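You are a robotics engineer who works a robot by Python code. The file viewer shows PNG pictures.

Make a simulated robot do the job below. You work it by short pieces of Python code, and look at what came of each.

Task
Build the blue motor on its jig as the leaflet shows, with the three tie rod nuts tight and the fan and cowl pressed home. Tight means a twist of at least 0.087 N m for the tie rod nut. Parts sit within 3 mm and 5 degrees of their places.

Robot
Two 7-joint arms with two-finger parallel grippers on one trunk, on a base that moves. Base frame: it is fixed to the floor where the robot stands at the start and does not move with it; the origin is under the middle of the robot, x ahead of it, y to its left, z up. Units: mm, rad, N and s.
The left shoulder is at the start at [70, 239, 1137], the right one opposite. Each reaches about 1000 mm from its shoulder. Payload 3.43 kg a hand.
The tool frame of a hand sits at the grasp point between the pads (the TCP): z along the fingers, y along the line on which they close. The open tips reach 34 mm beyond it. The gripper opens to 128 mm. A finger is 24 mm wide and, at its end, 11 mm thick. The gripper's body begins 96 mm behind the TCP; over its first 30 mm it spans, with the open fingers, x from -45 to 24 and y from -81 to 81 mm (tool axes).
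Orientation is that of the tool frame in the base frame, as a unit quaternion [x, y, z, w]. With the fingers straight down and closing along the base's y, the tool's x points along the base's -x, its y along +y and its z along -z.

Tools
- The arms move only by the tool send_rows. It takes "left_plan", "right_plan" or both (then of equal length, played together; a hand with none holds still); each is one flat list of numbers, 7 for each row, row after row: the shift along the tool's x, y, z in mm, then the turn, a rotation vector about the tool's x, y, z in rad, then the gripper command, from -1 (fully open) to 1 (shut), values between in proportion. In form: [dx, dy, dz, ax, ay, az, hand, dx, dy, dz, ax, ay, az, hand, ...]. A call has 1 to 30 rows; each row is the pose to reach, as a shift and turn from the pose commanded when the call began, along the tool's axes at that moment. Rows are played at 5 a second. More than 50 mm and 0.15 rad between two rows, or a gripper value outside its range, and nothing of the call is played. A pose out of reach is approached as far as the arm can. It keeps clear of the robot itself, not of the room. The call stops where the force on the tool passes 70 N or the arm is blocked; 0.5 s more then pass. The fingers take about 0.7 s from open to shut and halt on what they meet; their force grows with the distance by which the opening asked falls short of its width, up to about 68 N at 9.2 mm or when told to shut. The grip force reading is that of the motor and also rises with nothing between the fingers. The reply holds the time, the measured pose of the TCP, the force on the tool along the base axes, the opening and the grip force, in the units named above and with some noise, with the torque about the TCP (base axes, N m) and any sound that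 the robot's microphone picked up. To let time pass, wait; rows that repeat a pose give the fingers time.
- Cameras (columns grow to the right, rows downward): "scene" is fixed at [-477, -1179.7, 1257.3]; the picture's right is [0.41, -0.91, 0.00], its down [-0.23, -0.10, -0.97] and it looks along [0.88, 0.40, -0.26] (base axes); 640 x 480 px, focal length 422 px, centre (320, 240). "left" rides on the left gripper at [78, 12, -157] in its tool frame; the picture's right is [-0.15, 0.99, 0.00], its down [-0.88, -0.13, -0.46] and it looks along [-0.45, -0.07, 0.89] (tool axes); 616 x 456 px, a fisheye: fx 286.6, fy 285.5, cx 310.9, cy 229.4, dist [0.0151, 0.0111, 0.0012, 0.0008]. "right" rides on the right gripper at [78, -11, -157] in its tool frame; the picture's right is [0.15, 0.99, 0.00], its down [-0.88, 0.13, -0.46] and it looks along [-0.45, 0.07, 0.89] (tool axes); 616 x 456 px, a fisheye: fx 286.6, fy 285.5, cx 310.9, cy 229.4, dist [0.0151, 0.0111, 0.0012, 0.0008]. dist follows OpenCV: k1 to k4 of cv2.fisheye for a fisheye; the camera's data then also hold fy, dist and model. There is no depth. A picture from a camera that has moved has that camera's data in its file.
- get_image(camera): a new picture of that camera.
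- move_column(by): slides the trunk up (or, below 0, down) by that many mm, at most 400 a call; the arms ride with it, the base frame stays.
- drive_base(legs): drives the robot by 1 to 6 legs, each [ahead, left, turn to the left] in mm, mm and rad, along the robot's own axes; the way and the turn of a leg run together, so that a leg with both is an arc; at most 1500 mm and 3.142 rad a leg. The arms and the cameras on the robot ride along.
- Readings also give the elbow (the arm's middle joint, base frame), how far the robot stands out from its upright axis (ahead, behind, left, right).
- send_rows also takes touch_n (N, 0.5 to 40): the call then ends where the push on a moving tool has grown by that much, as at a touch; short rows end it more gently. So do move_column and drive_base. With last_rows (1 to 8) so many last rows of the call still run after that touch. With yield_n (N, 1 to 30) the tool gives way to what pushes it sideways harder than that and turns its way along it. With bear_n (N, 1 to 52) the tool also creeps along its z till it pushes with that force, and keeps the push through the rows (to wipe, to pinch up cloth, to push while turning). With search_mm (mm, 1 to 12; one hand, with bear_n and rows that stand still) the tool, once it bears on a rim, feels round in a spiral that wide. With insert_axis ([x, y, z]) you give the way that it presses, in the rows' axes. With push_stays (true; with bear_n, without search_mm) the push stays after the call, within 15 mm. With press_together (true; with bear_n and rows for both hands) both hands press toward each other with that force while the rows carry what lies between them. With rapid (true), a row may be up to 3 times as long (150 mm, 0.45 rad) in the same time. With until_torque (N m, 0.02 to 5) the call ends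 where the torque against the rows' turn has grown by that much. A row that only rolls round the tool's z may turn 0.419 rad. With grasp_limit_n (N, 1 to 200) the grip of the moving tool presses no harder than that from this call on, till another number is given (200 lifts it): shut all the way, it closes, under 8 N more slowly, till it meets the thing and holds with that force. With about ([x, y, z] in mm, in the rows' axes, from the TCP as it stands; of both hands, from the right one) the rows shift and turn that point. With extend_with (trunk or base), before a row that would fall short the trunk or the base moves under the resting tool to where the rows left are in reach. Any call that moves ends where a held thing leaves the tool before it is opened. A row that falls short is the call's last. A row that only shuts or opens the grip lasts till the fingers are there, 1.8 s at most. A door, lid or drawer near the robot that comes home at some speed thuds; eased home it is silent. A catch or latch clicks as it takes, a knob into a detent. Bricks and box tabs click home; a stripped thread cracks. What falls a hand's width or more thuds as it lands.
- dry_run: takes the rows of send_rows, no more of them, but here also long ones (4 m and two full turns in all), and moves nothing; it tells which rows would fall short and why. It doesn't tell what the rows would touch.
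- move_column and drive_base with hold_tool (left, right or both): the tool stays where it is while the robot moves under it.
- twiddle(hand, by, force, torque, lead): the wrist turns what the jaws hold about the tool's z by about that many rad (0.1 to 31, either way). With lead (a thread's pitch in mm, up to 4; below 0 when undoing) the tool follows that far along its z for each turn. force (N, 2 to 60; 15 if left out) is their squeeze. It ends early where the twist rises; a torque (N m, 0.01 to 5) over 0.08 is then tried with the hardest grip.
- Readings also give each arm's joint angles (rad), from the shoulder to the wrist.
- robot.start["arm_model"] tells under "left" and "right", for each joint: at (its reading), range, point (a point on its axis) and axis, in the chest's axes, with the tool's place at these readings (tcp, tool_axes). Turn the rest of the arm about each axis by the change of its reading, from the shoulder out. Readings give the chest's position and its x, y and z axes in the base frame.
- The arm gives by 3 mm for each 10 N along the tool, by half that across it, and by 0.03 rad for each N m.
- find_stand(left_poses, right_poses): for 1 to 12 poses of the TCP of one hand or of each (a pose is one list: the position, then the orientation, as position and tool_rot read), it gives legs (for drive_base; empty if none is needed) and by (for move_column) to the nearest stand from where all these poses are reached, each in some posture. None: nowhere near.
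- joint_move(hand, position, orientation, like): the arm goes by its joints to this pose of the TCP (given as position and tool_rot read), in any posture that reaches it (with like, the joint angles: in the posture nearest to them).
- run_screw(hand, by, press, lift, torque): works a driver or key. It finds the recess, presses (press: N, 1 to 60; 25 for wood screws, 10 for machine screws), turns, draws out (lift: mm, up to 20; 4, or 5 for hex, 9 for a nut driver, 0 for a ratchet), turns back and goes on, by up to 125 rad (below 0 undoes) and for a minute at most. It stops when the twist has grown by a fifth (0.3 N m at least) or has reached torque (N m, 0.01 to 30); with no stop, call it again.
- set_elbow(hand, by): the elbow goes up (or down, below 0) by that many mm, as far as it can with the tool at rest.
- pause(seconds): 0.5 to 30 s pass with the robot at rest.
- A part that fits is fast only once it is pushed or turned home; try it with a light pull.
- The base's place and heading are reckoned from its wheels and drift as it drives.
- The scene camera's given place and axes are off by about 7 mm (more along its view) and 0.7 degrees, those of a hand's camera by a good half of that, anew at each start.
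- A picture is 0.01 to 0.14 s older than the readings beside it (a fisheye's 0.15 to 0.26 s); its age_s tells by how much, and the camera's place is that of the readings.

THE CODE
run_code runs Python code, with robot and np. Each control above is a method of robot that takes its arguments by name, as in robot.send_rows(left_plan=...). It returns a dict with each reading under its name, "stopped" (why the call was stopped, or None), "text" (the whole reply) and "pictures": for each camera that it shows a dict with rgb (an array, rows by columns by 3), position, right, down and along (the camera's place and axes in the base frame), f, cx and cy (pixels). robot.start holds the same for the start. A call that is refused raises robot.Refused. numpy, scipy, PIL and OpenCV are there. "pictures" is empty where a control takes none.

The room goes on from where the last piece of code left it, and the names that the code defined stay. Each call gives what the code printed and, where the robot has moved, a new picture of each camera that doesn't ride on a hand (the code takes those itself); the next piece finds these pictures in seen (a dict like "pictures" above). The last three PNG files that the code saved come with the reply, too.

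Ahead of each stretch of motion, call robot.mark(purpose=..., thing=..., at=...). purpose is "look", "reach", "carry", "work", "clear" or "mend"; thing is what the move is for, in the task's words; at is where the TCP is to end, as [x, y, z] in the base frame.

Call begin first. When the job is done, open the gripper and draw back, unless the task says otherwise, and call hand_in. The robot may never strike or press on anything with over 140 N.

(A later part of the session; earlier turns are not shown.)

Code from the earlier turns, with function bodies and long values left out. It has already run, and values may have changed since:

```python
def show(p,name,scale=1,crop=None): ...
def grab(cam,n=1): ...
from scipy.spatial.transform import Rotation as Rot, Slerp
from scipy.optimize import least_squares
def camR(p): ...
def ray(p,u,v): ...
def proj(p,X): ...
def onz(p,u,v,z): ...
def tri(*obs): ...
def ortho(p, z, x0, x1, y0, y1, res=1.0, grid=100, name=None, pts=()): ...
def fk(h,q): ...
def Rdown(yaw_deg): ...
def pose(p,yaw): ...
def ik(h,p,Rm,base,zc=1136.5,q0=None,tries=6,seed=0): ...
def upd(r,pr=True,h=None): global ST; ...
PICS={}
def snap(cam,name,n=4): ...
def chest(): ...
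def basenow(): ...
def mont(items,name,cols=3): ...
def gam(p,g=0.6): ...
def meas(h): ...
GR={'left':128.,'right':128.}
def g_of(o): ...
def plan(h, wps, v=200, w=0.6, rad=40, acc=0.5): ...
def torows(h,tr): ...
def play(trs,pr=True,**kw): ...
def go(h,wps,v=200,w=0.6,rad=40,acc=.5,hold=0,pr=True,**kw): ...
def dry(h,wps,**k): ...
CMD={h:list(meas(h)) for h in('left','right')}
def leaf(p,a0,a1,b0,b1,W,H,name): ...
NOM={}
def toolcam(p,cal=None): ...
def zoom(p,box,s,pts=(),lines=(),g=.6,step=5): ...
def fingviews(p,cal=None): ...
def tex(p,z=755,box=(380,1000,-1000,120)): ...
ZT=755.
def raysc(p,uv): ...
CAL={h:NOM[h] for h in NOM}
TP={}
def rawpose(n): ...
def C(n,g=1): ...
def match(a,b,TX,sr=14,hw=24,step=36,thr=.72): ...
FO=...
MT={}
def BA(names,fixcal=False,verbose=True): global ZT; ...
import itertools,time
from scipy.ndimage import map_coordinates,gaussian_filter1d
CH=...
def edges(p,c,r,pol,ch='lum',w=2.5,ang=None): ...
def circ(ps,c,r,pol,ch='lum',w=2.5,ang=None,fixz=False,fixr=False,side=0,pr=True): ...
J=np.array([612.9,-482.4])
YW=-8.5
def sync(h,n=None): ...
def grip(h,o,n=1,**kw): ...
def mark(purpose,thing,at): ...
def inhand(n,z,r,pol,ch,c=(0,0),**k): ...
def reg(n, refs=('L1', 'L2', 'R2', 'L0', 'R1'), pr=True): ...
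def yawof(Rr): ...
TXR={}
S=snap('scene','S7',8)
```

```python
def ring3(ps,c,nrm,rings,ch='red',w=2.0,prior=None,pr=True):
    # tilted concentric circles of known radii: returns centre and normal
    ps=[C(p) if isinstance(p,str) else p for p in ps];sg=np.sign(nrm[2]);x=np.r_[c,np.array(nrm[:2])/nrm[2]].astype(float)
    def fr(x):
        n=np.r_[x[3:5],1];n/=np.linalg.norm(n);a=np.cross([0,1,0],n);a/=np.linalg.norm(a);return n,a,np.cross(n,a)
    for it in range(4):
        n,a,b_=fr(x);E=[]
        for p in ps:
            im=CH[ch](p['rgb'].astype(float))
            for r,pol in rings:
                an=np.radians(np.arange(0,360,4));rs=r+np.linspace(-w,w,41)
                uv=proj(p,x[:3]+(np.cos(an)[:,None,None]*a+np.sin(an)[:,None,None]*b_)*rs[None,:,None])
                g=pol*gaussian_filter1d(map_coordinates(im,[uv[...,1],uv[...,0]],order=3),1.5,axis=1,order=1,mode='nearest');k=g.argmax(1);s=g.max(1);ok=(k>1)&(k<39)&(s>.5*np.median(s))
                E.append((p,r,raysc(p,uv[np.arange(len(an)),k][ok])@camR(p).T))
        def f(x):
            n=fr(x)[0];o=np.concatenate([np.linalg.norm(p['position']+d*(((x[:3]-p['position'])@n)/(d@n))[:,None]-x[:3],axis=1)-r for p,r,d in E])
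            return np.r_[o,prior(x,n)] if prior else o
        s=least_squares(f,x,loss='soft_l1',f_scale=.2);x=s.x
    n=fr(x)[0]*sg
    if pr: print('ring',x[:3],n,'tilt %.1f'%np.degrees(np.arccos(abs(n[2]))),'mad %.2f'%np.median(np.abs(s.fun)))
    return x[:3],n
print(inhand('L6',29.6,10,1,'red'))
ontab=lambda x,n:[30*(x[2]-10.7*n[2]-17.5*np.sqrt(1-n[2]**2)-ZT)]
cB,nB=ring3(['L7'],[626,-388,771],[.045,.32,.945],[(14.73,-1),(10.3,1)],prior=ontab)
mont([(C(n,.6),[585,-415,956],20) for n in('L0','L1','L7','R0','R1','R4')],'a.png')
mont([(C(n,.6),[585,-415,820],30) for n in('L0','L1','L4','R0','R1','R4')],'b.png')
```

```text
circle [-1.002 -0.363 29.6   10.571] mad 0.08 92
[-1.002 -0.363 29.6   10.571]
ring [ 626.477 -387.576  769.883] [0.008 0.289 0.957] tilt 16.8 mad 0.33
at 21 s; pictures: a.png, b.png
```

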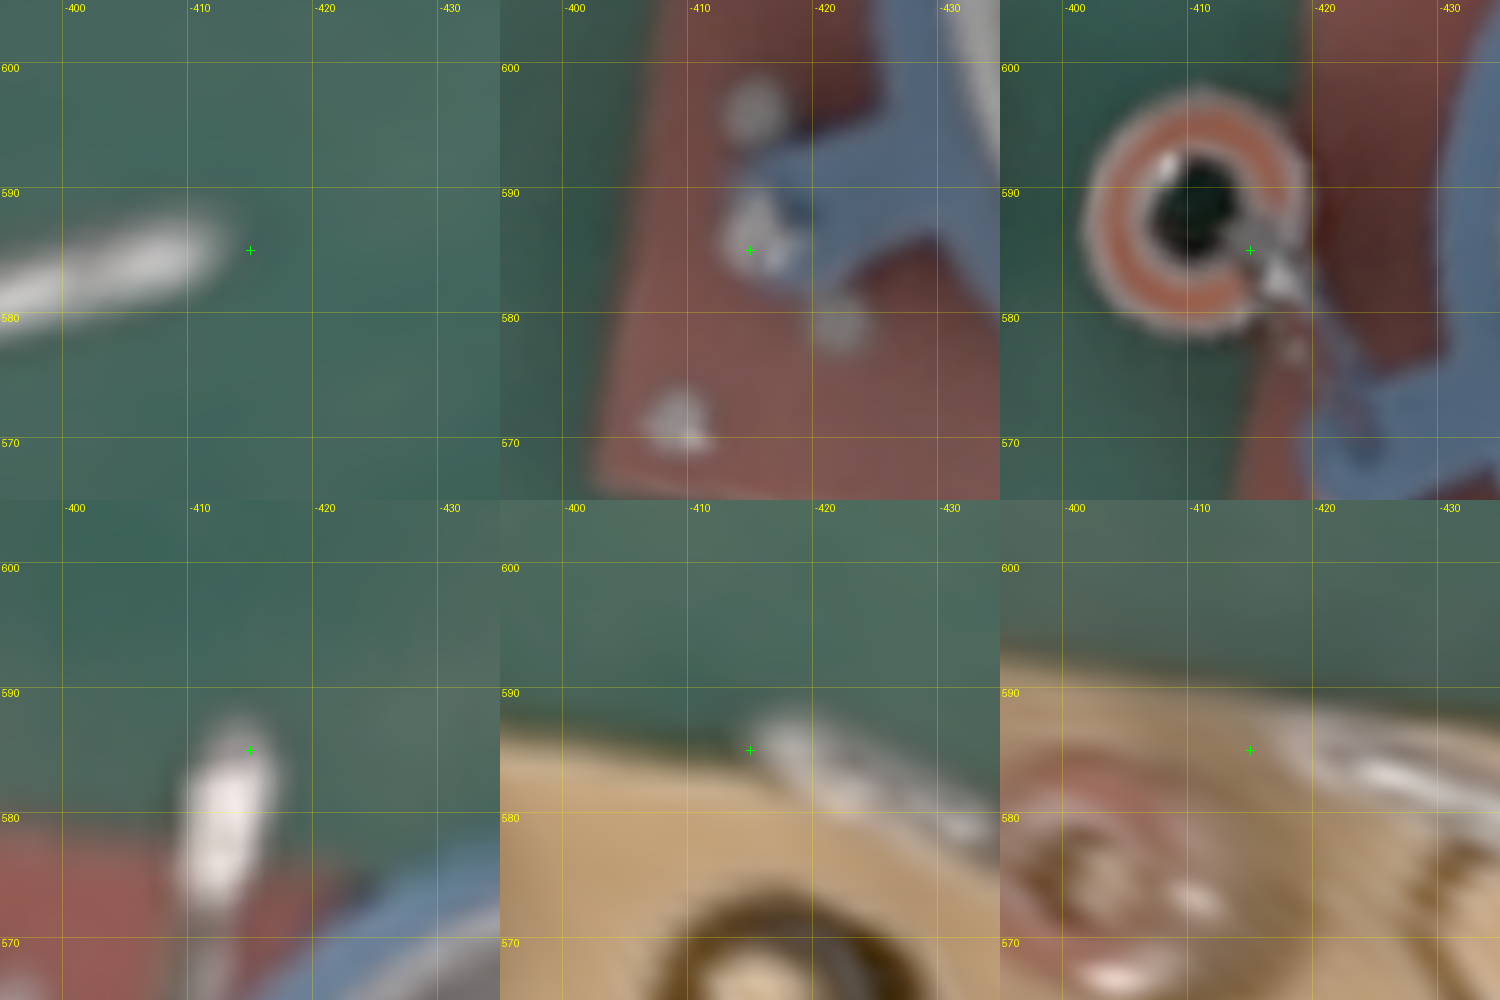

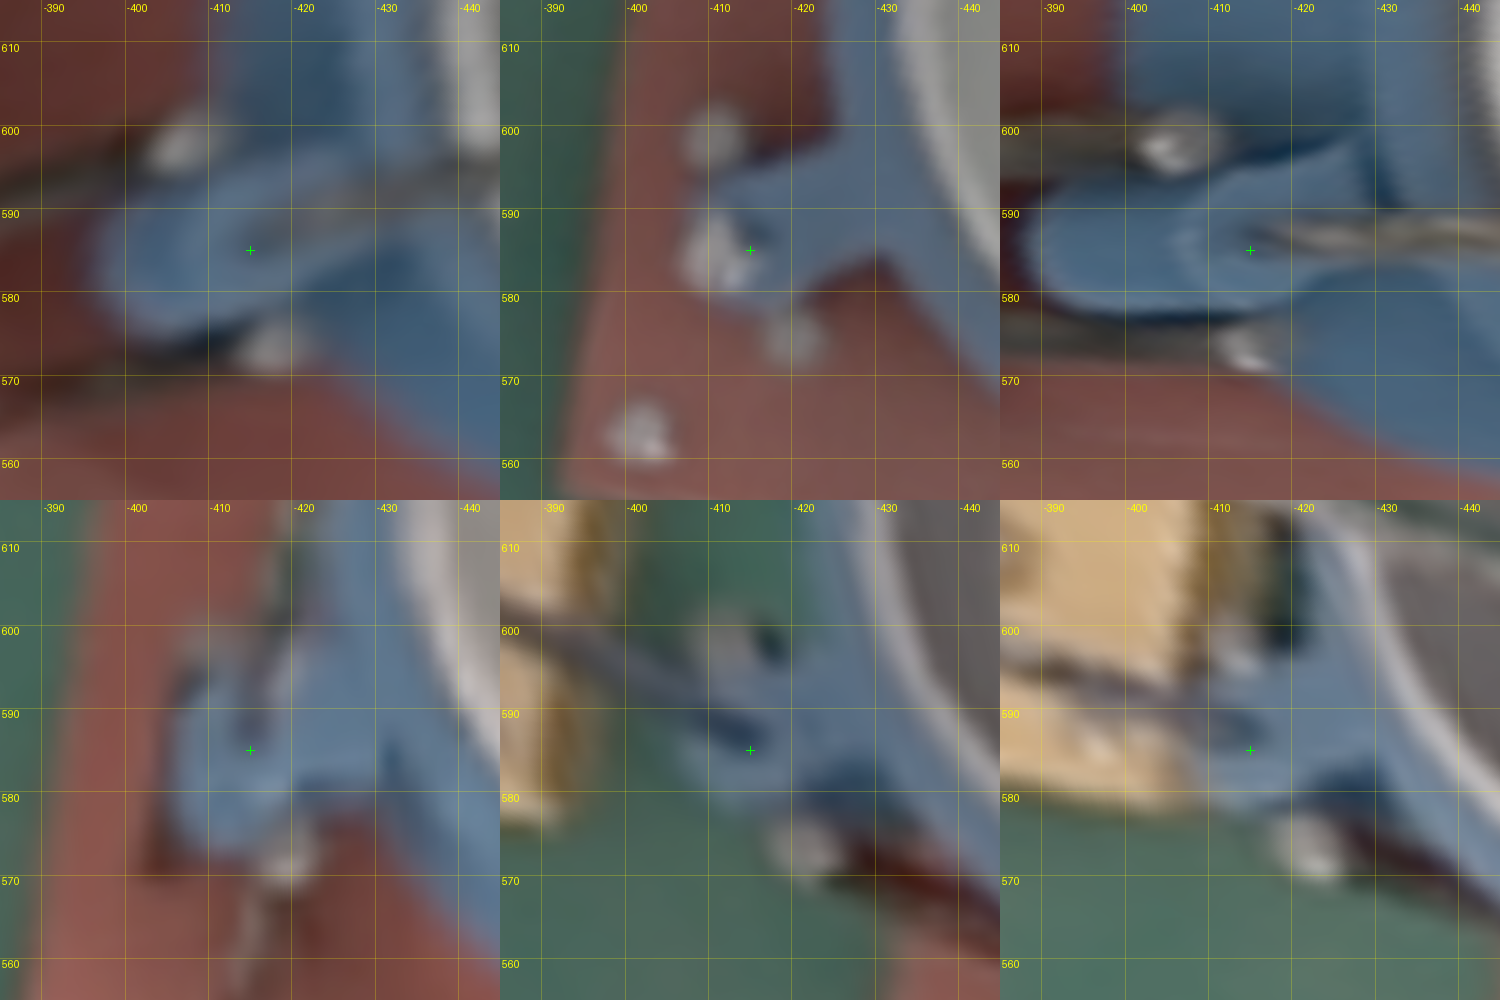

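```python
def tiltto(n):
    n=np.array(n,float);n/=np.linalg.norm(n);a=np.cross([0,0,1],n);s=np.linalg.norm(a);return Rot.from_rotvec(a/max(s,1e-9)*np.arcsin(s))
nB=np.r_[np.sin(np.radians(17.5))*np.array([.143,.99]),np.cos(np.radians(17.5))]
Rg=tiltto(nB)*Rdown(90);sync('left','L7');GR['left']=8.
wp=[(cB+nB*240,Rg,46),(cB+nB*65,None,46)]
dry('left',wp)
mark('mend','lower bearing',cB+25.5*nB)
go('left',wp,w=.7,rad=50)
snap('left','L8',6);reg('L8');S=snap('scene','S8',4)
cB2,nB2=ring3(['L7','L8'],cB,nB,[(14.73,-1),(10.57,1)],prior=ontab)
cB3,nB3=ring3(['L8'],cB,nB,[(14.73,-1),(10.57,1)],prior=ontab)
show(gam(PICS['L8']),'a.png',3,(130,60,490,340));show(S,'b.png',6,(170,130,310,310))
```

```text
22 every row is in reach
time_s: 26.0 | left_position: [629.8, -368.4, 831.7] | left_tool_rot: [0.7, -0.698, 0.093, 0.123] | left_wrist_force: [-0.3, 0.3, -0.1] | left_ft_torque: [0.01, -0.02, 0.03] | left_opening: 45.4 | left_grip_force: 0.1 | left_joint angles: [1.299, 0.585, -1.677, 2.007, -1.855, 1.129, 0.028] | left joints allow a turn about the tool's z of: [3.142, -3.142]
left meas-cmd [ 0.528 -0.174 -0.175] [-4.104 -0.649  3.05 ]
L8 reg 96 [ 0.244 -0.27   0.351 -0.877 -1.305 -1.401] rms px 0.28 pos [ 630.044 -368.67   832.051] tilt [ -41.782 -301.905] yaw 90.45
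ring [ 626.339 -387.517  770.73 ] [0.032 0.349 0.937] tilt 20.5 mad 0.20
ring [ 626.326 -387.497  770.978] [0.053 0.365 0.929] tilt 21.7 mad 0.10
at 26 s; pictures: scene, a.png, b.png
```

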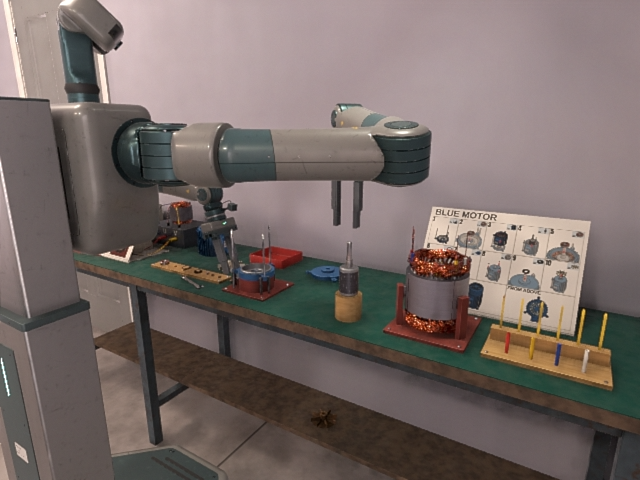

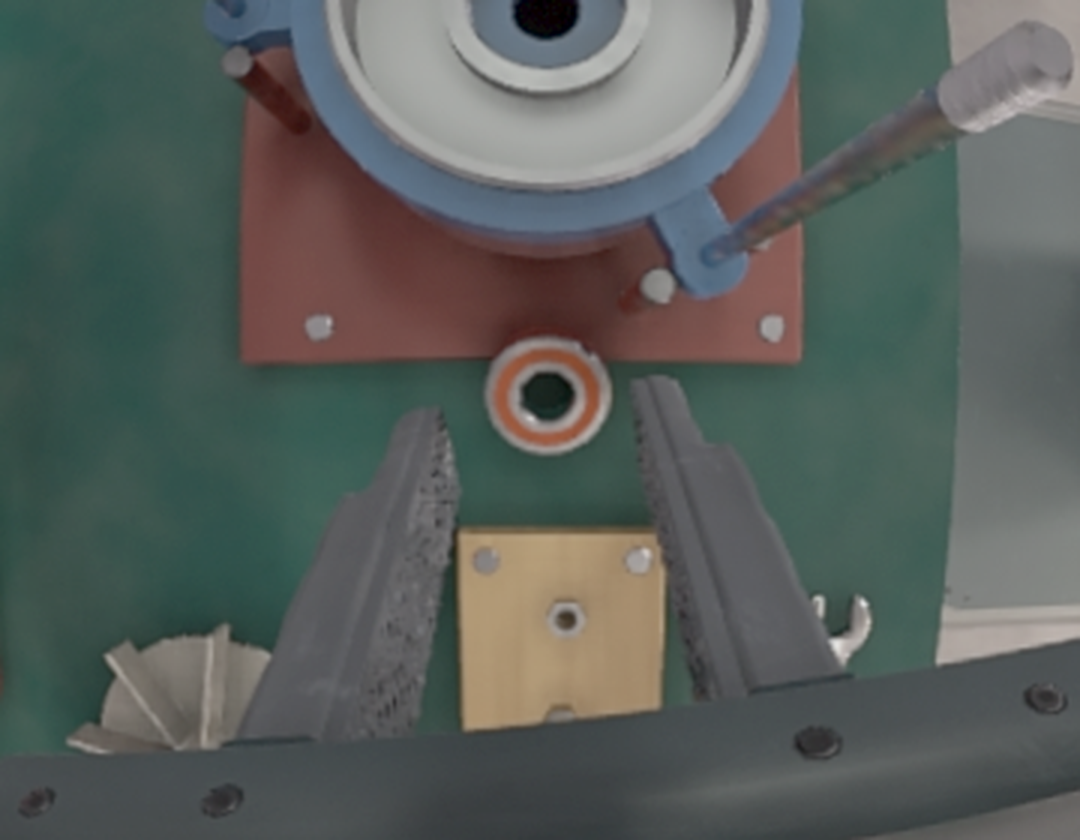

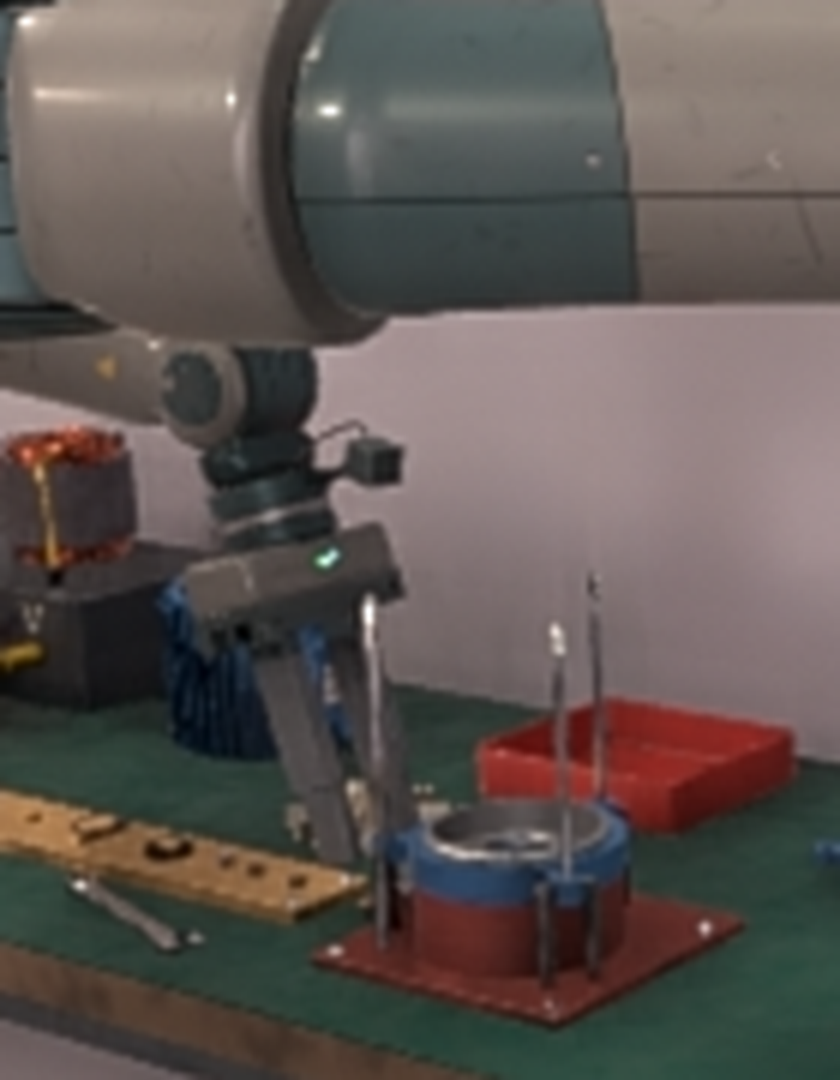

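```python
nB=np.r_[np.sin(np.radians(21.5))*np.array([.143,.99]),np.cos(np.radians(21.5))];cB=cB3
Rg=tiltto(nB)*Rdown(90);sync('left','L8')
mark('mend','lower bearing',cB+25.3*nB)
go('left',[(cB+nB*40,Rg,45),(cB+nB*25.2,None,45)],v=70,rad=8)
grip('left',0,grasp_limit_n=30)
snap('left','L9',6);reg('L9')
tc=toolcam(PICS['L9'],CAL);ring3([tc],[0,0,25.5],[0,0,1],[(14.73,-1),(10.57,1)])
print(TP['L9'][1].inv().apply(cB-TP['L9'][0]))
go('left',[(cB+nB*65,None)],v=100)
snap('left','L10',6);tc2=toolcam(PICS['L10'],CAL);ring3([tc2],[0,0,25.5],[0,0,1],[(14.73,-1),(10.57,1)])
mont([(gam(tc),[0,0,25.5],40),(gam(tc2),[0,0,25.5],40)],'a.png')
```

```text
time_s: 27.6 | left_position: [628.2, -377.6, 797.6] | left_tool_rot: [0.696, -0.695, 0.112, 0.145] | left_wrist_force: [-1.7, 3.4, 8.0] | left_ft_torque: [0.12, -0.14, 0.08] | left_opening: 44.8 | left_grip_force: 0.0 | left_joint angles: [1.22, 0.581, -1.681, 1.962, -1.915, 1.045, -0.005] | left joints allow a turn about the tool's z of: [3.316, -3.665]
left meas-cmd [0.553 0.754 3.175] [ 6.209 -6.355  2.465]
time_s: 28.7 | left_position: [627.9, -378.4, 796.7] | left_tool_rot: [-0.694, 0.696, -0.112, -0.148] | left_wrist_force: [0.0, 2.0, 8.2] | left_mean force: [-0.06, 3.13, 7.87] | left_ft_torque: [0.07, -0.18, -0.03] | left_opening: 33.6 | left_grip_force: 26.5 | left_joint angles: [1.218, 0.583, -1.679, 1.96, -1.911, 1.042, -0.014] | left joints allow a turn about the tool's z of: [3.316, -3.665]
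left meas-cmd [ 0.253 -0.046  2.275] [ 1.669 -2.935 -2.372]
L9 reg 104 [ 0.821  0.41  -0.1   -1.732 -2.805 -1.071] rms px 0.32 pos [ 628.721 -377.99   796.6  ] tilt [ -47.482 -362.306] yaw 90.29
ring [-1.144 -0.343 28.64 ] [-0.03  -0.03   0.999] tilt 2.4 mad 0.11
[-0.438  1.093 27.408]
time_s: 30.3 | left_position: [629.2, -364.8, 830.2] | left_tool_rot: [0.695, -0.695, 0.109, 0.149] | left_wrist_force: [-0.2, 0.6, 0.1] | left_ft_torque: [0.02, 0.02, -0.02] | left_opening: 33.6 | left_grip_force: 26.3 | left_joint angles: [1.276, 0.625, -1.665, 2.012, -1.845, 1.068, -0.017] | left joints allow a turn about the tool's z of: [3.142, -3.142]
left meas-cmd [-0.533 -0.887 -1.255] [ 4.523  3.144 -0.714]
ring [-1.068 -0.329 28.477] [-0.02  -0.03   0.999] tilt 2.1 mad 0.10
at 30 s; pictures: scene, a.png
```

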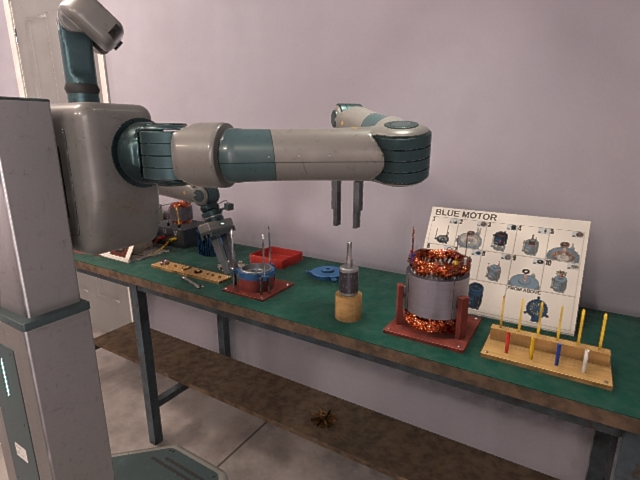

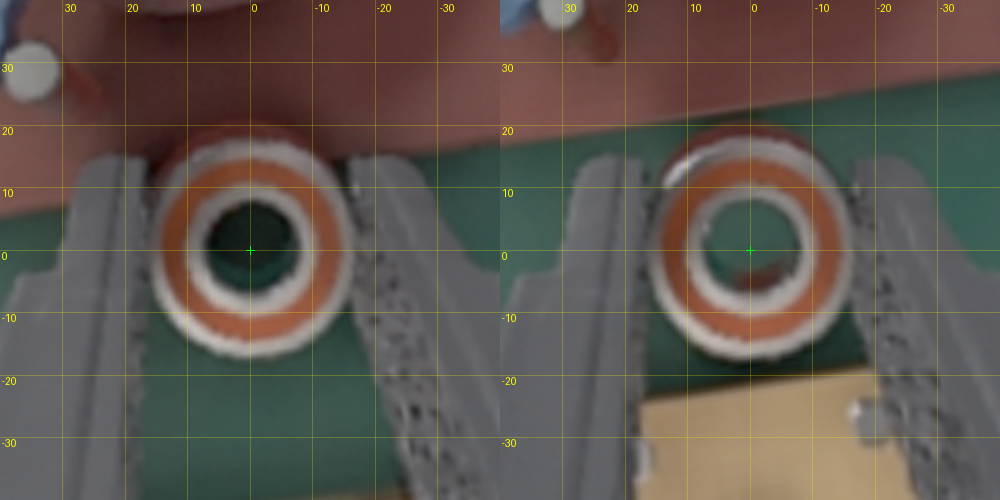

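```python
YW=-8.2
mark('carry','lower bearing',[J[0],J[1],851])
go('left',[(cB+nB*215,None),([J[0]+2,J[1]+8,1035],Rdown(YW+120)),([J[0],J[1],960],None),([J[0],J[1],866],None)],rad=[60,50,30],v=170)
snap('left','L11',6);reg('L11');snap('right','R11')
tc=toolcam(PICS['L11'],CAL);hb,hn=ring3([tc],[-1,0,28],[0,0,1],[(14.73,-1),(10.57,1)])
show(gam(PICS['L11']),'a.png',3,(130,40,490,320));show(PICS['R11'],'b.png',5,(400,110,616,330))
```

```text
time_s: 34.1 | left_position: [611.4, -482.2, 865.7] | left_tool_rot: [0.827, -0.562, 0.002, 0.001] | left_wrist_force: [0.7, 0.3, -1.3] | left_ft_torque: [0.02, 0.0, -0.01] | left_opening: 33.6 | left_grip_force: 26.8 | left_joint angles: [1.489, 0.138, -1.785, 1.78, -1.707, 1.365, 0.623] | left joints allow a turn about the tool's z of: [3.491, -2.443]
left meas-cmd [-1.5  0.2 -0.3] [-3.899 -2.191 -3.443]
L11 reg 132 [ 1.519 -1.967  1.518 -2.182 -3.074 -0.288] rms px 0.29 pos [ 612.919 -484.167  867.218] tilt [ 4.999 -4.923] yaw 111.60
ring [-1.42  -0.396 29.42 ] [-0.045 -0.015  0.999] tilt 2.7 mad 0.11
at 34 s; pictures: scene, a.png, b.png
```

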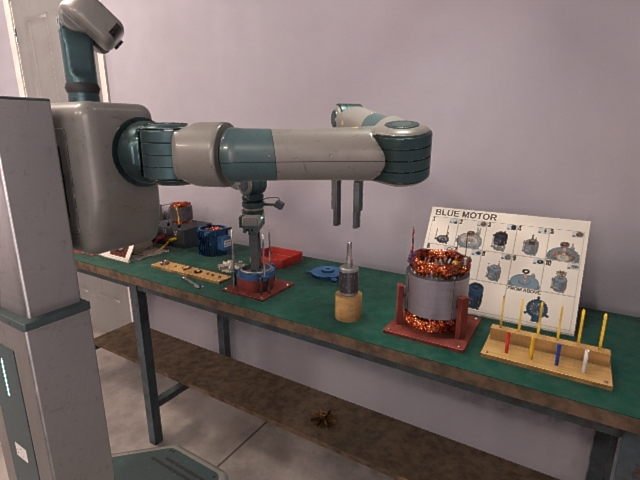

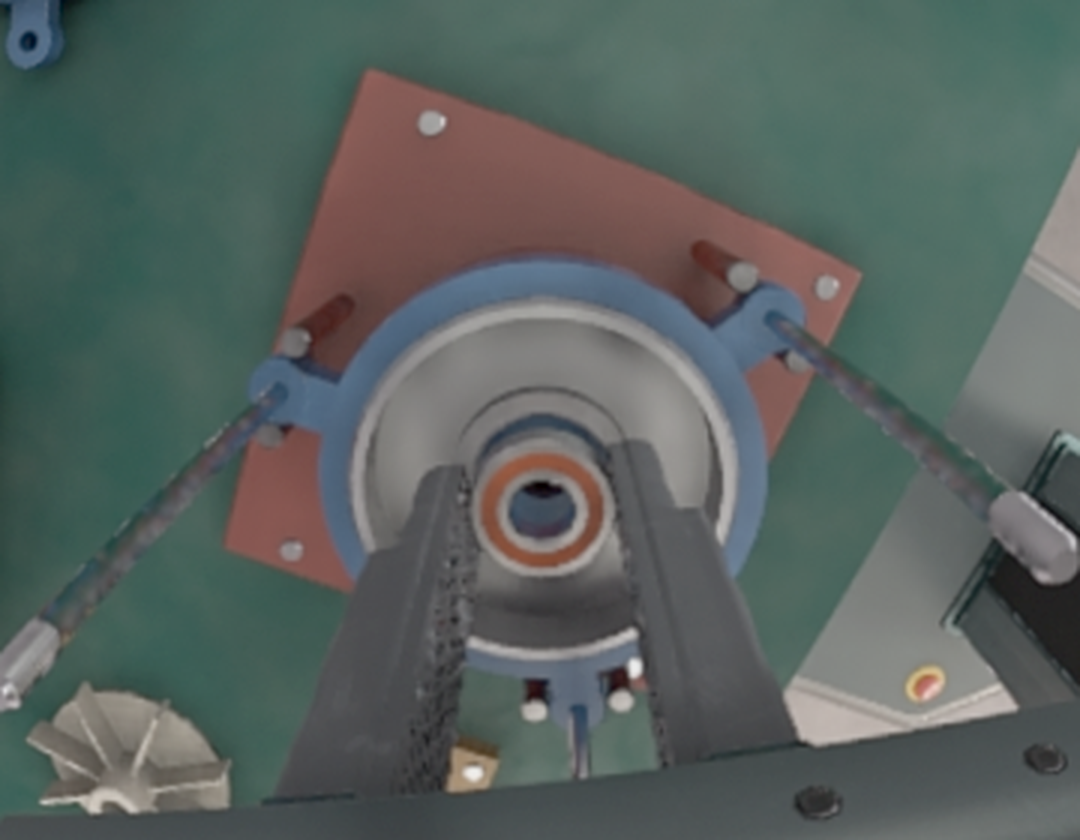

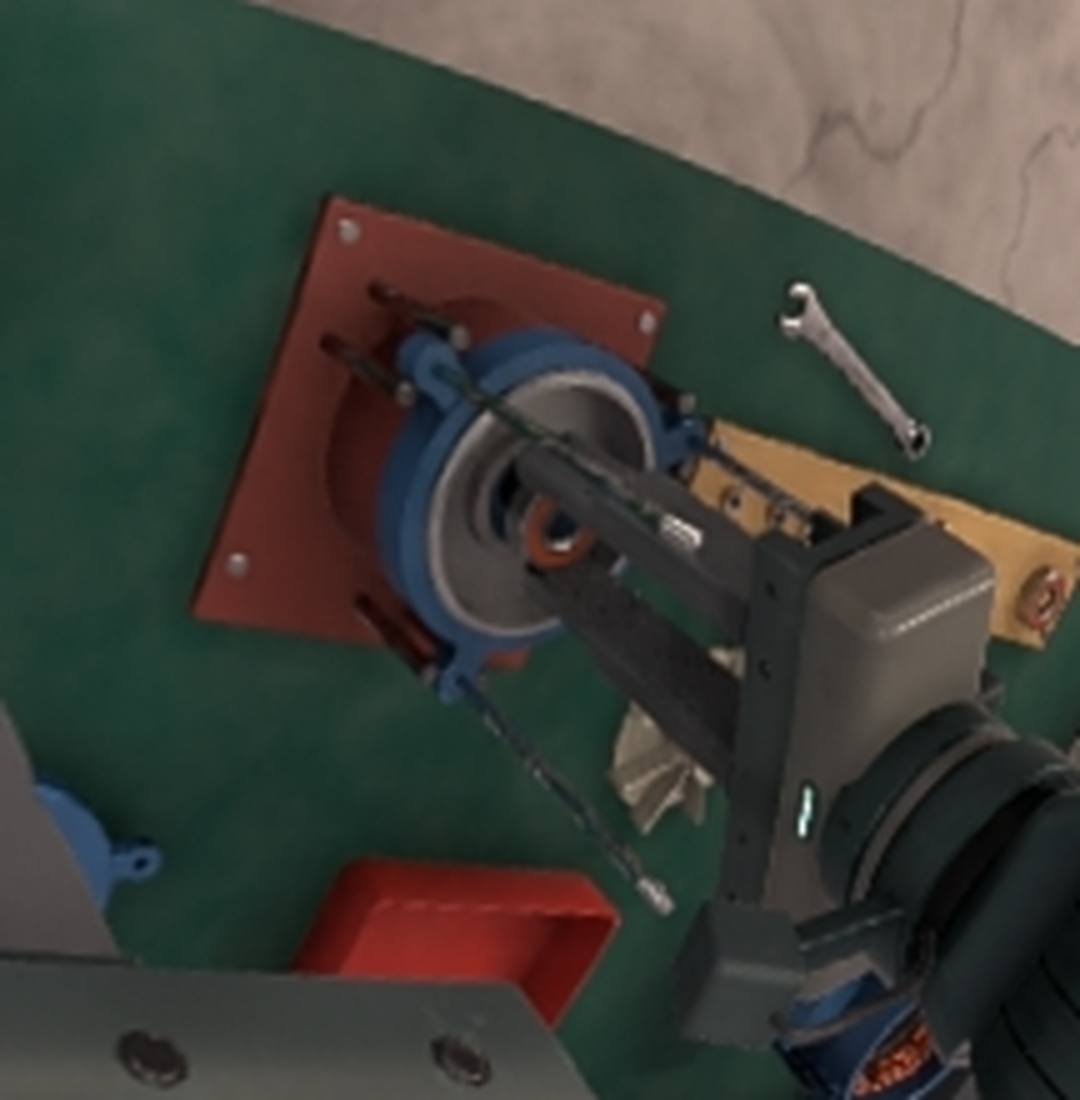

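```python
names=['L0','L1','L2','L4','L6','L7','L8','L9','L11','R0','R1','R2','R4'];t0=time.time()
TX={n:tex(C(n),ZT)+(C(n),) for n in names};MT={}
for a,b_ in itertools.combinations(names,2): MT[(a,b_)]=match(a,b_,TX,sr=5,step=32)
def BA(names,sp=.6,sr=2.0,verbose=True):
    global ZT,XB
    raw={n:rawpose(n) for n in names};ix={n:i for i,n in enumerate(names)};pairs=[(k,v) for k,v in MT.items() if v is not None and k[0] in ix and k[1] in ix]
    rawM={n:raw[n][1].as_matrix() for n in names};NM={h:NOM[h][1].as_matrix() for h in NOM};K=25
    fr={h:raysc(PICS[h[0].upper()+'1'],np.array([u for _,u in FO[h]])) for h in FO};fX={h:np.array([X for X,_ in FO[h]],float) for h in FO}
    def unpack(x):
        Rm=Rot.from_rotvec(np.r_[[x[3:6],x[9:12],[0,0,x[15]]],x[K:].reshape(-1,6)[:,3:]]*1e-3).as_matrix()
        cal={h:(NOM[h][0]+x[6*i:6*i+3],Rm[i]@NM[h]) for i,h in enumerate(('left','right'))};tp={}
        for n in names:
            d=x[K+6*ix[n]:K+6+6*ix[n]];t=raw[n][0]+d[:3];Rt=Rm[3+ix[n]]@rawM[n]
            if n in('L0','R0'): t=Rm[2]@t+[x[13],x[14],0];Rt=Rm[2]@Rt
            t=t+(x[16:19]+Rt@x[22:25] if PICS[n]['cam']=='right' else Rt@x[19:22])
            tp[n]=(t,Rt)
        return cal,tp
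    def res(x,rep=False):
        cal,tp=unpack(x);z=755+x[12];cam={n:(tp[n][0]+tp[n][1]@cal[PICS[n]['cam']][0],tp[n][1]@cal[PICS[n]['cam']][1]) for n in names};out=[]
        for (a,b_),(da,db) in pairs:
            wa=da@cam[a][1].T;wb=db@cam[b_][1].T;sa=(z-cam[a][0][2])/wa[:,2:];sb=(z-cam[b_][0][2])/wb[:,2:]
            e=(cam[a][0]+wa*sa-cam[b_][0]-wb*sb)[:,:2]/(np.hypot(sa/wa[:,2:],sb/wb[:,2:])/286*.3)
            out.append((e/(1+(e**2).sum(1,keepdims=True)/4)**.35).ravel())
        o=np.concatenate(out);fo=[]
        for h in FO:
            d=(fX[h]-cal[h][0])@cal[h][1];d/=np.linalg.norm(d,axis=1,keepdims=True);fo.append(((d-fr[h])[:,:2]*286/.4).ravel())
        fo=np.concatenate(fo)
        if rep: print('tex rms',o.std(),len(o),'finger px',fo.std()*.4)
        return np.r_[o,fo,x[:12]/np.tile([3,3,3,6,6,6],2),x[13:16]/10,x[16:19]/1,x[19:25]/np.tile([2,2,.01],2),x[K:]/np.tile([sp]*3+[sr]*3,len(names))]
    s=least_squares(res,np.zeros(K+6*len(names)),max_nfev=12);x=s.x;res(x,True);sd=np.sqrt(np.diag(np.linalg.inv(s.jac.T@s.jac)))
    cal,tp=unpack(x);ZT=755+x[12];XB=x
    for h in cal: CAL[h]=(cal[h][0],Rot.from_matrix(cal[h][1]))
    for n in names: TP[n]=(tp[n][0],Rot.from_matrix(tp[n][1]))
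    print('L',x[:6],sd[:6]);print('R',x[6:12],sd[6:12]);print('ZT',ZT,sd[12],'drive',x[13:16],'arm',x[16:19],'tooloff',x[19:25],sd[19:25])
    if verbose:
        for n in names: print(n,x[K+6*ix[n]:K+6+6*ix[n]])
    TXR.clear()
BA(names);print(time.time()-t0)
circ(['L0','L1','L2','L7','L8','L11','R1','R2','R4'],[613,-482,828.7],48.5,-1,'R',side=1,w=3)
circ(['L1','L2','L7','L8'],[613,-482,806],7.6,1,'lum')
for n in('L1','L7','L8','L11'): circ([n],[613,-482,828.7],48.5,1,'blue',fixz=True)
mont([(C(n,.6),[J[0],J[1],816],60,[(J[0],J[1],17.5),(J[0],J[1],23)]) for n in('L7','L8','L11')],'a.png')
```

```text
tex rms 0.44374696458510476 8274 finger px 0.39896599694111645
L [ 0.708  0.484 -1.003 -0.225 -3.755  2.356] [0.24  0.205 0.405 0.719 0.747 1.16 ]
R [-1.924 -0.823 -1.101  1.758 -8.228  4.168] [0.279 0.259 0.426 1.012 1.063 1.288]
ZT 755.0057953184065 0.5604750505466659 drive [ 1.702  6.217 -2.918] arm [-0.426  0.142 -1.136] tooloff [ 0.472  0.283 -0.     0.871  0.067  0.   ] [0.335 0.308 0.01  1.018 1.003 0.01 ]
L0 [-0.164 -0.464  0.268 -1.017  0.485  0.472]
L1 [ 0.779 -0.599 -0.507  2.027 -0.585  0.026]
L2 [-0.319  1.108 -0.081 -0.079 -1.034 -0.072]
L4 [-0.834 -0.782 -0.192 -0.226 -0.292  0.681]
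L6 [ 0.417 -0.01  -1.081  1.673 -1.766 -0.217]
L7 [-0.021  0.498  0.851  2.647  0.128  0.638]
L8 [-0.277  0.45   0.228 -0.47   0.535 -1.502]
L9 [-0.043  1.185 -0.676 -1.226 -4.317 -0.899]
L11 [ 0.617 -1.439  1.599  0.62  -2.457  0.484]
R0 [ 0.17   0.486  0.944 -1.643 -0.053 -0.698]
R1 [-0.099 -1.264 -0.826  1.705  0.314 -1.812]
R2 [-0.22   0.267 -0.443 -0.133 -0.845  0.349]
R4 [-0.006  0.562 -0.084  0.619  0.049  0.692]
8.353317260742188
circle [ 612.025 -482.257  828.852   48.37 ] mad 0.30 469
circle [ 611.84  -481.977  809.396    7.8  ] mad 0.26 362
circle [ 611.945 -481.883  828.7     49.396] mad 0.26 92
circle [ 611.436 -481.849  828.7     49.5  ] mad 0.17 89
circle [ 611.796 -480.595  828.7     49.076] mad 0.10 79
circle [ 612.036 -483.535  828.7     48.995] mad 0.17 73
at 34 s; pictures: a.png
```

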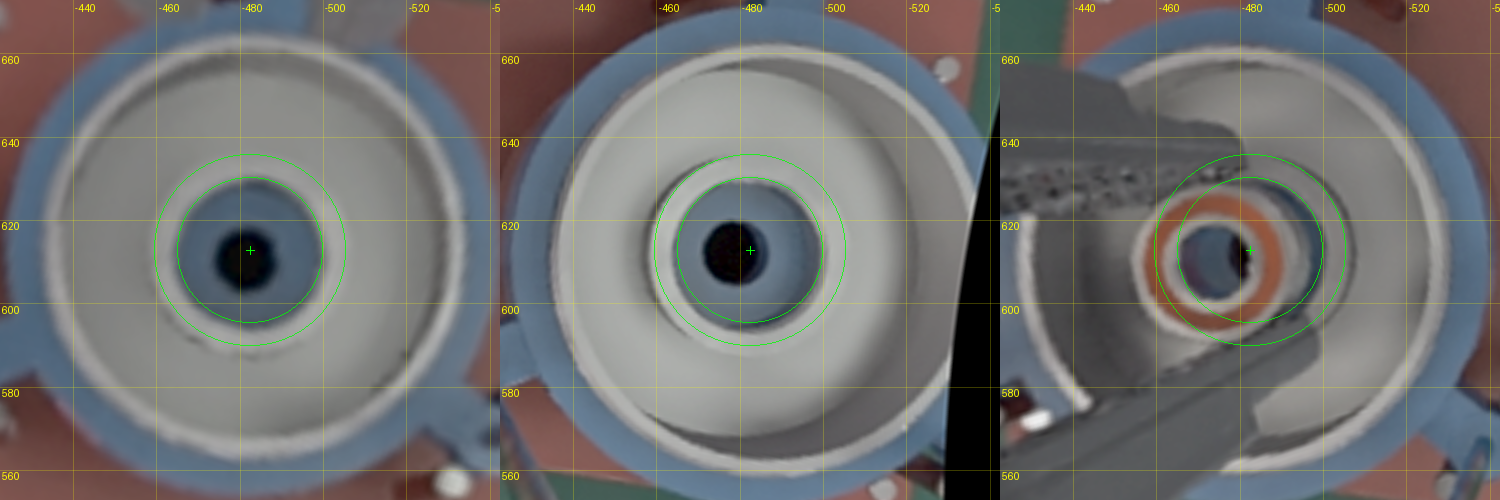

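```python
J=np.array([611.9,-482.0]);sync('left','L11');hb=np.array([-1.2,-.35,38.5])
print('bearing bottom now',CMD['left'][0]+CMD['left'][1].apply(hb))
Rt=Rdown(YW+120)*tiltto([-.02,0,1]).inv()
def at(z,Rt,hb,xy=None): return np.r_[J if xy is None else xy,z]-Rt.apply(hb)
mark('work','lower bearing',at(811,Rt,hb))
go('left',[(at(821,Rt,hb),Rt),(at(808,Rt,hb),None)],v=14,rad=3,acc=.2,touch_n=5)
snap('left','L12',6);reg('L12');snap('right','R12')
tc=toolcam(PICS['L12'],CAL);ring3([tc],[-1,0,28],[0,0,1],[(14.73,-1),(10.57,1)])
print('bearing bottom now',TP['L12'][0]+TP['L12'][1].apply(hb))
mont([(C(n,.6),[J[0],J[1],816],45,[(J[0],J[1],17.5),(J[0],J[1],23)]) for n in('L12','R12')],'a.png')
```

```text
bearing bottom now [ 611.98  -483.019  828.798]
time_s: 36.0 | left_position: [612.3, -482.1, 855.3] | left_tool_rot: [0.828, -0.561, 0.005, 0.002] | left_wrist_force: [0.2, 0.7, 0.9] | left_ft_torque: [0.02, -0.02, -0.02] | left_opening: 33.6 | left_grip_force: 26.4 | left_joint angles: [1.473, 0.141, -1.792, 1.778, -1.728, 1.353, 0.623] | left joints allow a turn about the tool's z of: [3.491, -2.443] | stopped in row 7 (left hand): the force on the tool changed by as much as was asked; the commanded pose now lies on the row's line, as far along as the tool got
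left meas-cmd [0.565 0.429 8.784] [ 9.652  1.383 -0.642]
STOPPED stopped in row 7 (left hand): the force on the tool changed by as much as was asked; the commanded pose now lies on the row's line, as far along as the tool got
L12 reg 133 [-0.465 -0.762 -0.119 -0.356  0.694 -1.116] rms px 0.27 pos [ 611.835 -482.862  855.181] tilt [ 4.524 -9.262] yaw 111.66
ring [-1.159 -0.356 28.739] [-0.028 -0.011  1.   ] tilt 1.7 mad 0.10
bearing bottom now [ 611.892 -481.974  816.671]
at 36 s; pictures: scene, a.png
```

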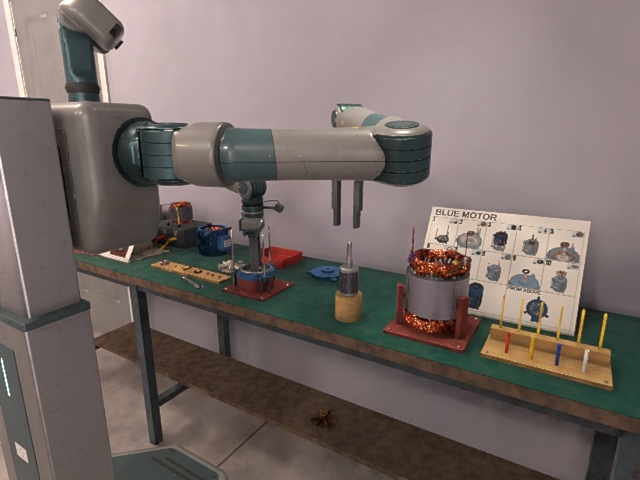

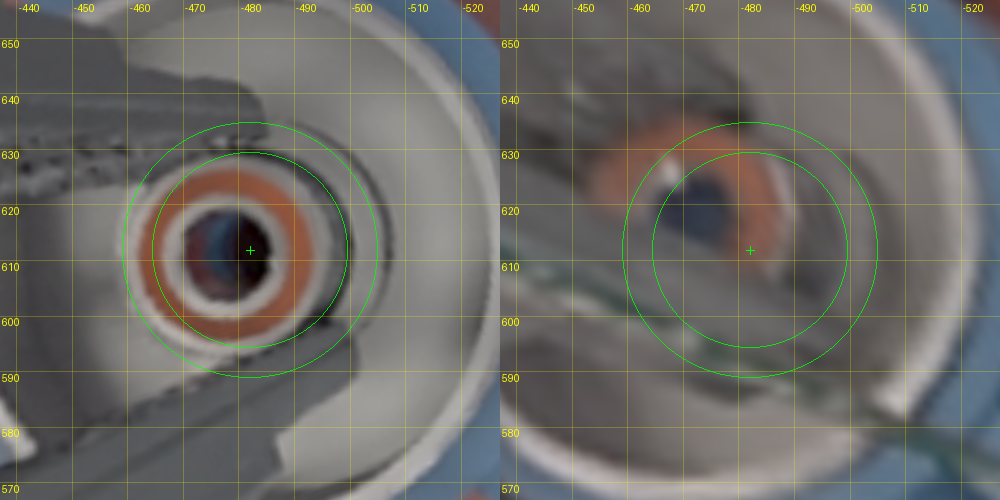

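```python
r=grip('left',0,n=3,bear_n=12,search_mm=2)
snap('left','L13',6);reg('L13')
tc=toolcam(PICS['L13'],CAL);ring3([tc],[-1,0,28],[0,0,1],[(14.73,-1),(10.57,1)])
print('bearing bottom now',TP['L13'][0]+TP['L13'][1].apply(hb))
mont([(C(n,.6),[J[0],J[1],816],45,[(J[0],J[1],17.5),(J[0],J[1],23)]) for n in('L12','L13')],'a.png')
```

```text
time_s: 53.2 | left_position: [611.2, -483.9, 855.6] | left_tool_rot: [0.823, -0.568, 0.007, 0.005] | left_wrist_force: [2.4, -0.9, 8.6] | left_mean force: [-0.35, 0.2, 7.46] | left_ft_torque: [0.02, 0.08, 0.05] | left_opening: 33.6 | left_grip_force: 26.2 | left_joint angles: [1.457, 0.145, -1.775, 1.782, -1.745, 1.363, 0.609] | left joints allow a turn about the tool's z of: [3.491, -2.443] | the left tool went since the first touch: [-1.1, -1.8, 0.1]
left meas-cmd [-1.1 -1.8  0.3] [  2.503   1.274 -17.868]
L13 reg 133 [ 0.05  -0.789 -0.185 -0.751 -0.452  3.823] rms px 0.27 pos [ 611.25  -484.689  855.415] tilt [  7.257 -18.223] yaw 111.00
ring [-1.206 -0.345 28.808] [-0.031 -0.004  1.   ] tilt 1.8 mad 0.18
bearing bottom now [ 611.426 -484.145  816.899]
at 53 s; pictures: scene, a.png
```

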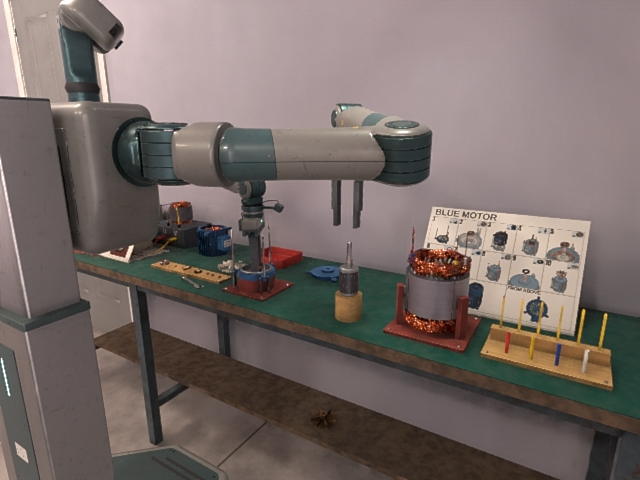

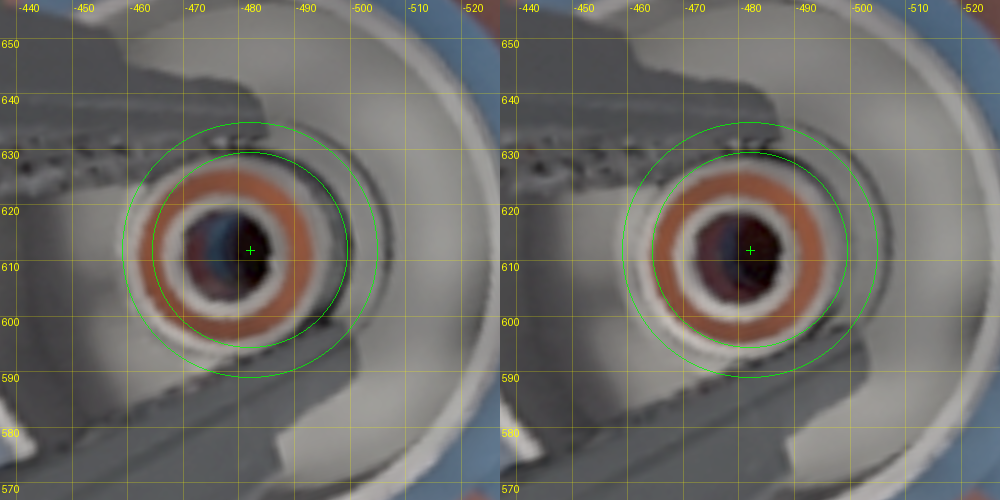

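```python
sync('left','L13');Rt=CMD['left'][1]
go('left',[(at(819.2,Rt,hb),Rt)],v=10,acc=.2)
snap('left','L14',6);reg('L14')
print('bearing bottom now',TP['L14'][0]+TP['L14'][1].apply(hb))
mont([(C(n,.6),[J[0],J[1],816.7],30,[(J[0],J[1],18),(J[0],J[1],23)]) for n in('L14','L8')],'a.png')
```

```text
time_s: 54.3 | left_position: [610.8, -481.3, 857.1] | left_tool_rot: [0.828, -0.561, 0.007, 0.005] | left_wrist_force: [-0.2, -0.3, 0.6] | left_ft_torque: [-0.01, -0.02, 0.01] | left_opening: 33.6 | left_grip_force: 26.9 | left_joint angles: [1.457, 0.15, -1.775, 1.789, -1.745, 1.365, 0.625] | left joints allow a turn about the tool's z of: [3.491, -2.443]
left meas-cmd [-0.924  1.244 -0.616] [ 2.008  1.506 13.297]
L14 reg 134 [-0.287 -1.636 -1.315 -1.306 -0.165 -1.044] rms px 0.29 pos [ 610.513 -482.936  855.785] tilt [  5.298 -16.31 ] yaw 111.62
bearing bottom now [ 610.601 -482.319  817.27 ]
at 54 s; pictures: scene, a.png
```

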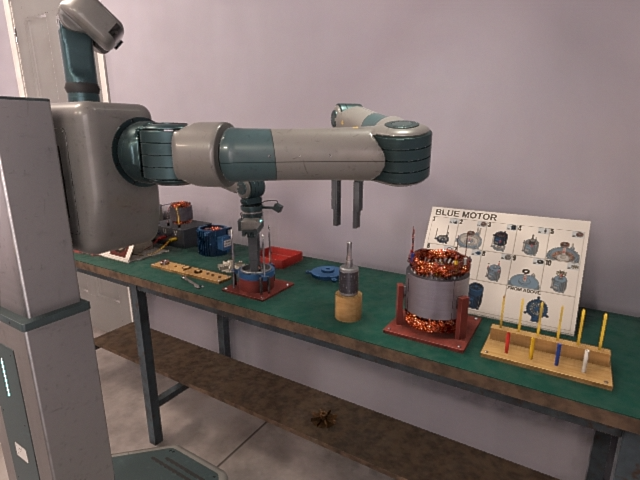

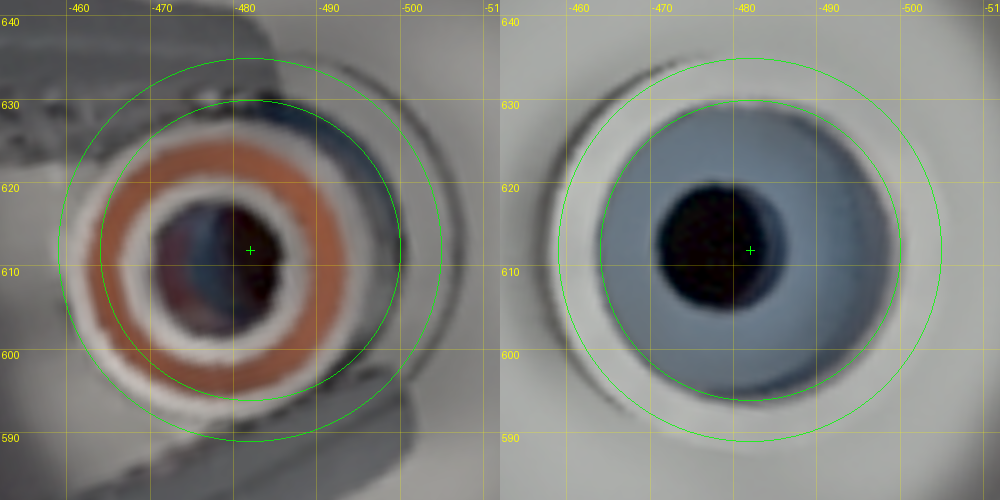

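```python
def nudge(h,d,v=10,o=None,**k): return go(h,[(CMD[h][0]+np.array(d,float),None,o)],v=v,acc=.2,**k)
nudge('left',[1.3,.3,0])
snap('left','L15',6);reg('L15')
print('bearing bottom now',TP['L15'][0]+TP['L15'][1].apply(hb))
mont([(C(n,.6),[J[0],J[1],815.2],30,[(J[0],J[1],18),(J[0],J[1],23)]) for n in('L15','L8')],'a.png')
```

```text
time_s: 54.8 | left_position: [611.3, -481.5, 857.1] | left_tool_rot: [0.828, -0.561, 0.007, 0.005] | left_wrist_force: [0.9, -0.4, -0.1] | left_ft_torque: [0.02, 0.0, -0.03] | left_opening: 33.6 | left_grip_force: 26.1 | left_joint angles: [1.457, 0.15, -1.775, 1.787, -1.745, 1.365, 0.625] | left joints allow a turn about the tool's z of: [3.491, -2.443]
left meas-cmd [-1.724  0.744 -0.616] [ 2.008  1.506 13.297]
L15 reg 138 [-0.207 -0.593 -1.341  0.238 -0.253 -0.415] rms px 0.27 pos [ 611.093 -482.093  855.759] tilt [  5.545 -14.766] yaw 111.67
bearing bottom now [ 611.189 -481.417  817.245]
at 55 s; pictures: scene, a.png
```

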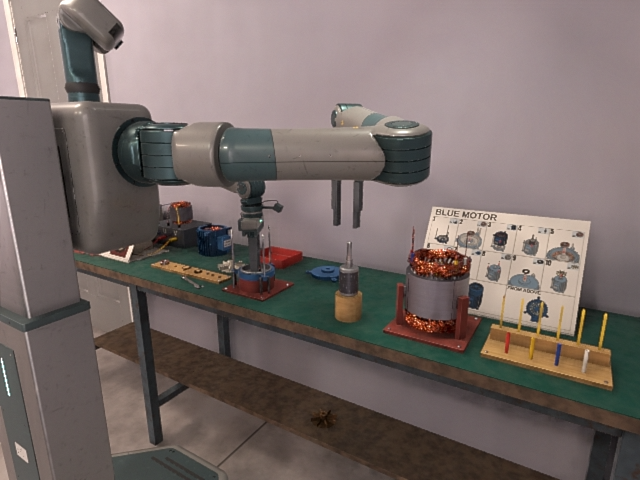

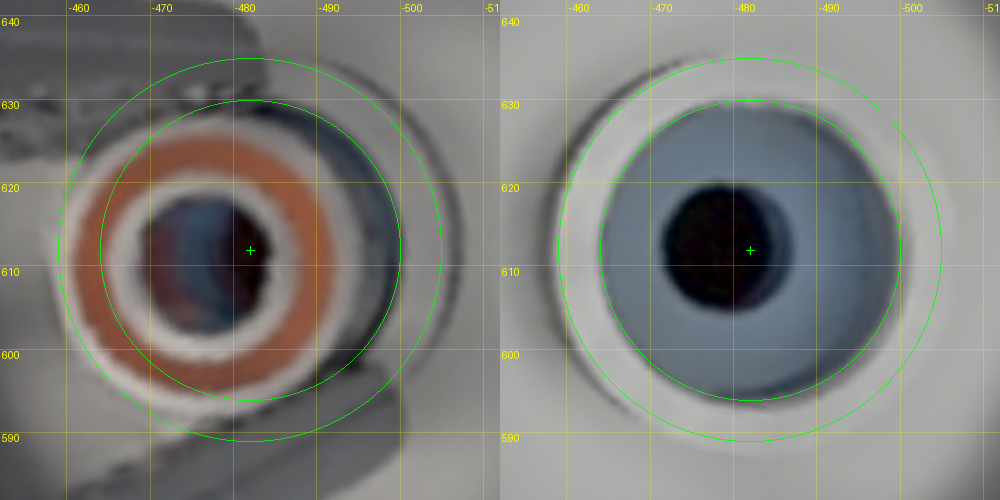

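```python
p0,R0_=CMD['left'];d=np.array([.6,-.7,0])
play({'left':[(p0+d,R0_,0)]*3+[(p0+d,R0_,39)]*3})
snap('left','L16',6);reg('L16');snap('right','R16');TP['R16']=TP['R4']
ring3(['L16'],[J[0],J[1],818],[0,0,1],[(14.73,-1),(10.57,1)],w=3)
mont([(C(n,.6),[J[0],J[1],815.2],30,[(J[0],J[1],18),(J[0],J[1],23)]) for n in('L16','R16')],'a.png')
```

```text
time_s: 56.3 | left_position: [611.6, -482.3, 855.1] | left_tool_rot: [0.827, -0.562, 0.005, 0.004] | left_wrist_force: [0.1, 0.3, 2.9] | left_mean force: [-0.49, 0.06, 2.48] | left_ft_torque: [0.05, 0.01, -0.01] | left_opening: 38.7 | left_grip_force: 0.1 | left_joint angles: [1.457, 0.147, -1.775, 1.778, -1.738, 1.368, 0.618] | left joints allow a turn about the tool's z of: [3.491, -2.443]
left meas-cmd [-2.024  0.644 -2.616] [ 5.928  3.643 10.514]
L16 reg 133 [ 0.473 -0.126  0.298 -0.402 -1.924  0.196] rms px 0.27 pos [ 612.073 -482.426  855.398] tilt [  5.003 -11.22 ] yaw 111.68
ring [ 611.532 -481.47   817.517] [-0.01   0.001  1.   ] tilt 0.6 mad 0.15
at 56 s; pictures: scene, a.png
```

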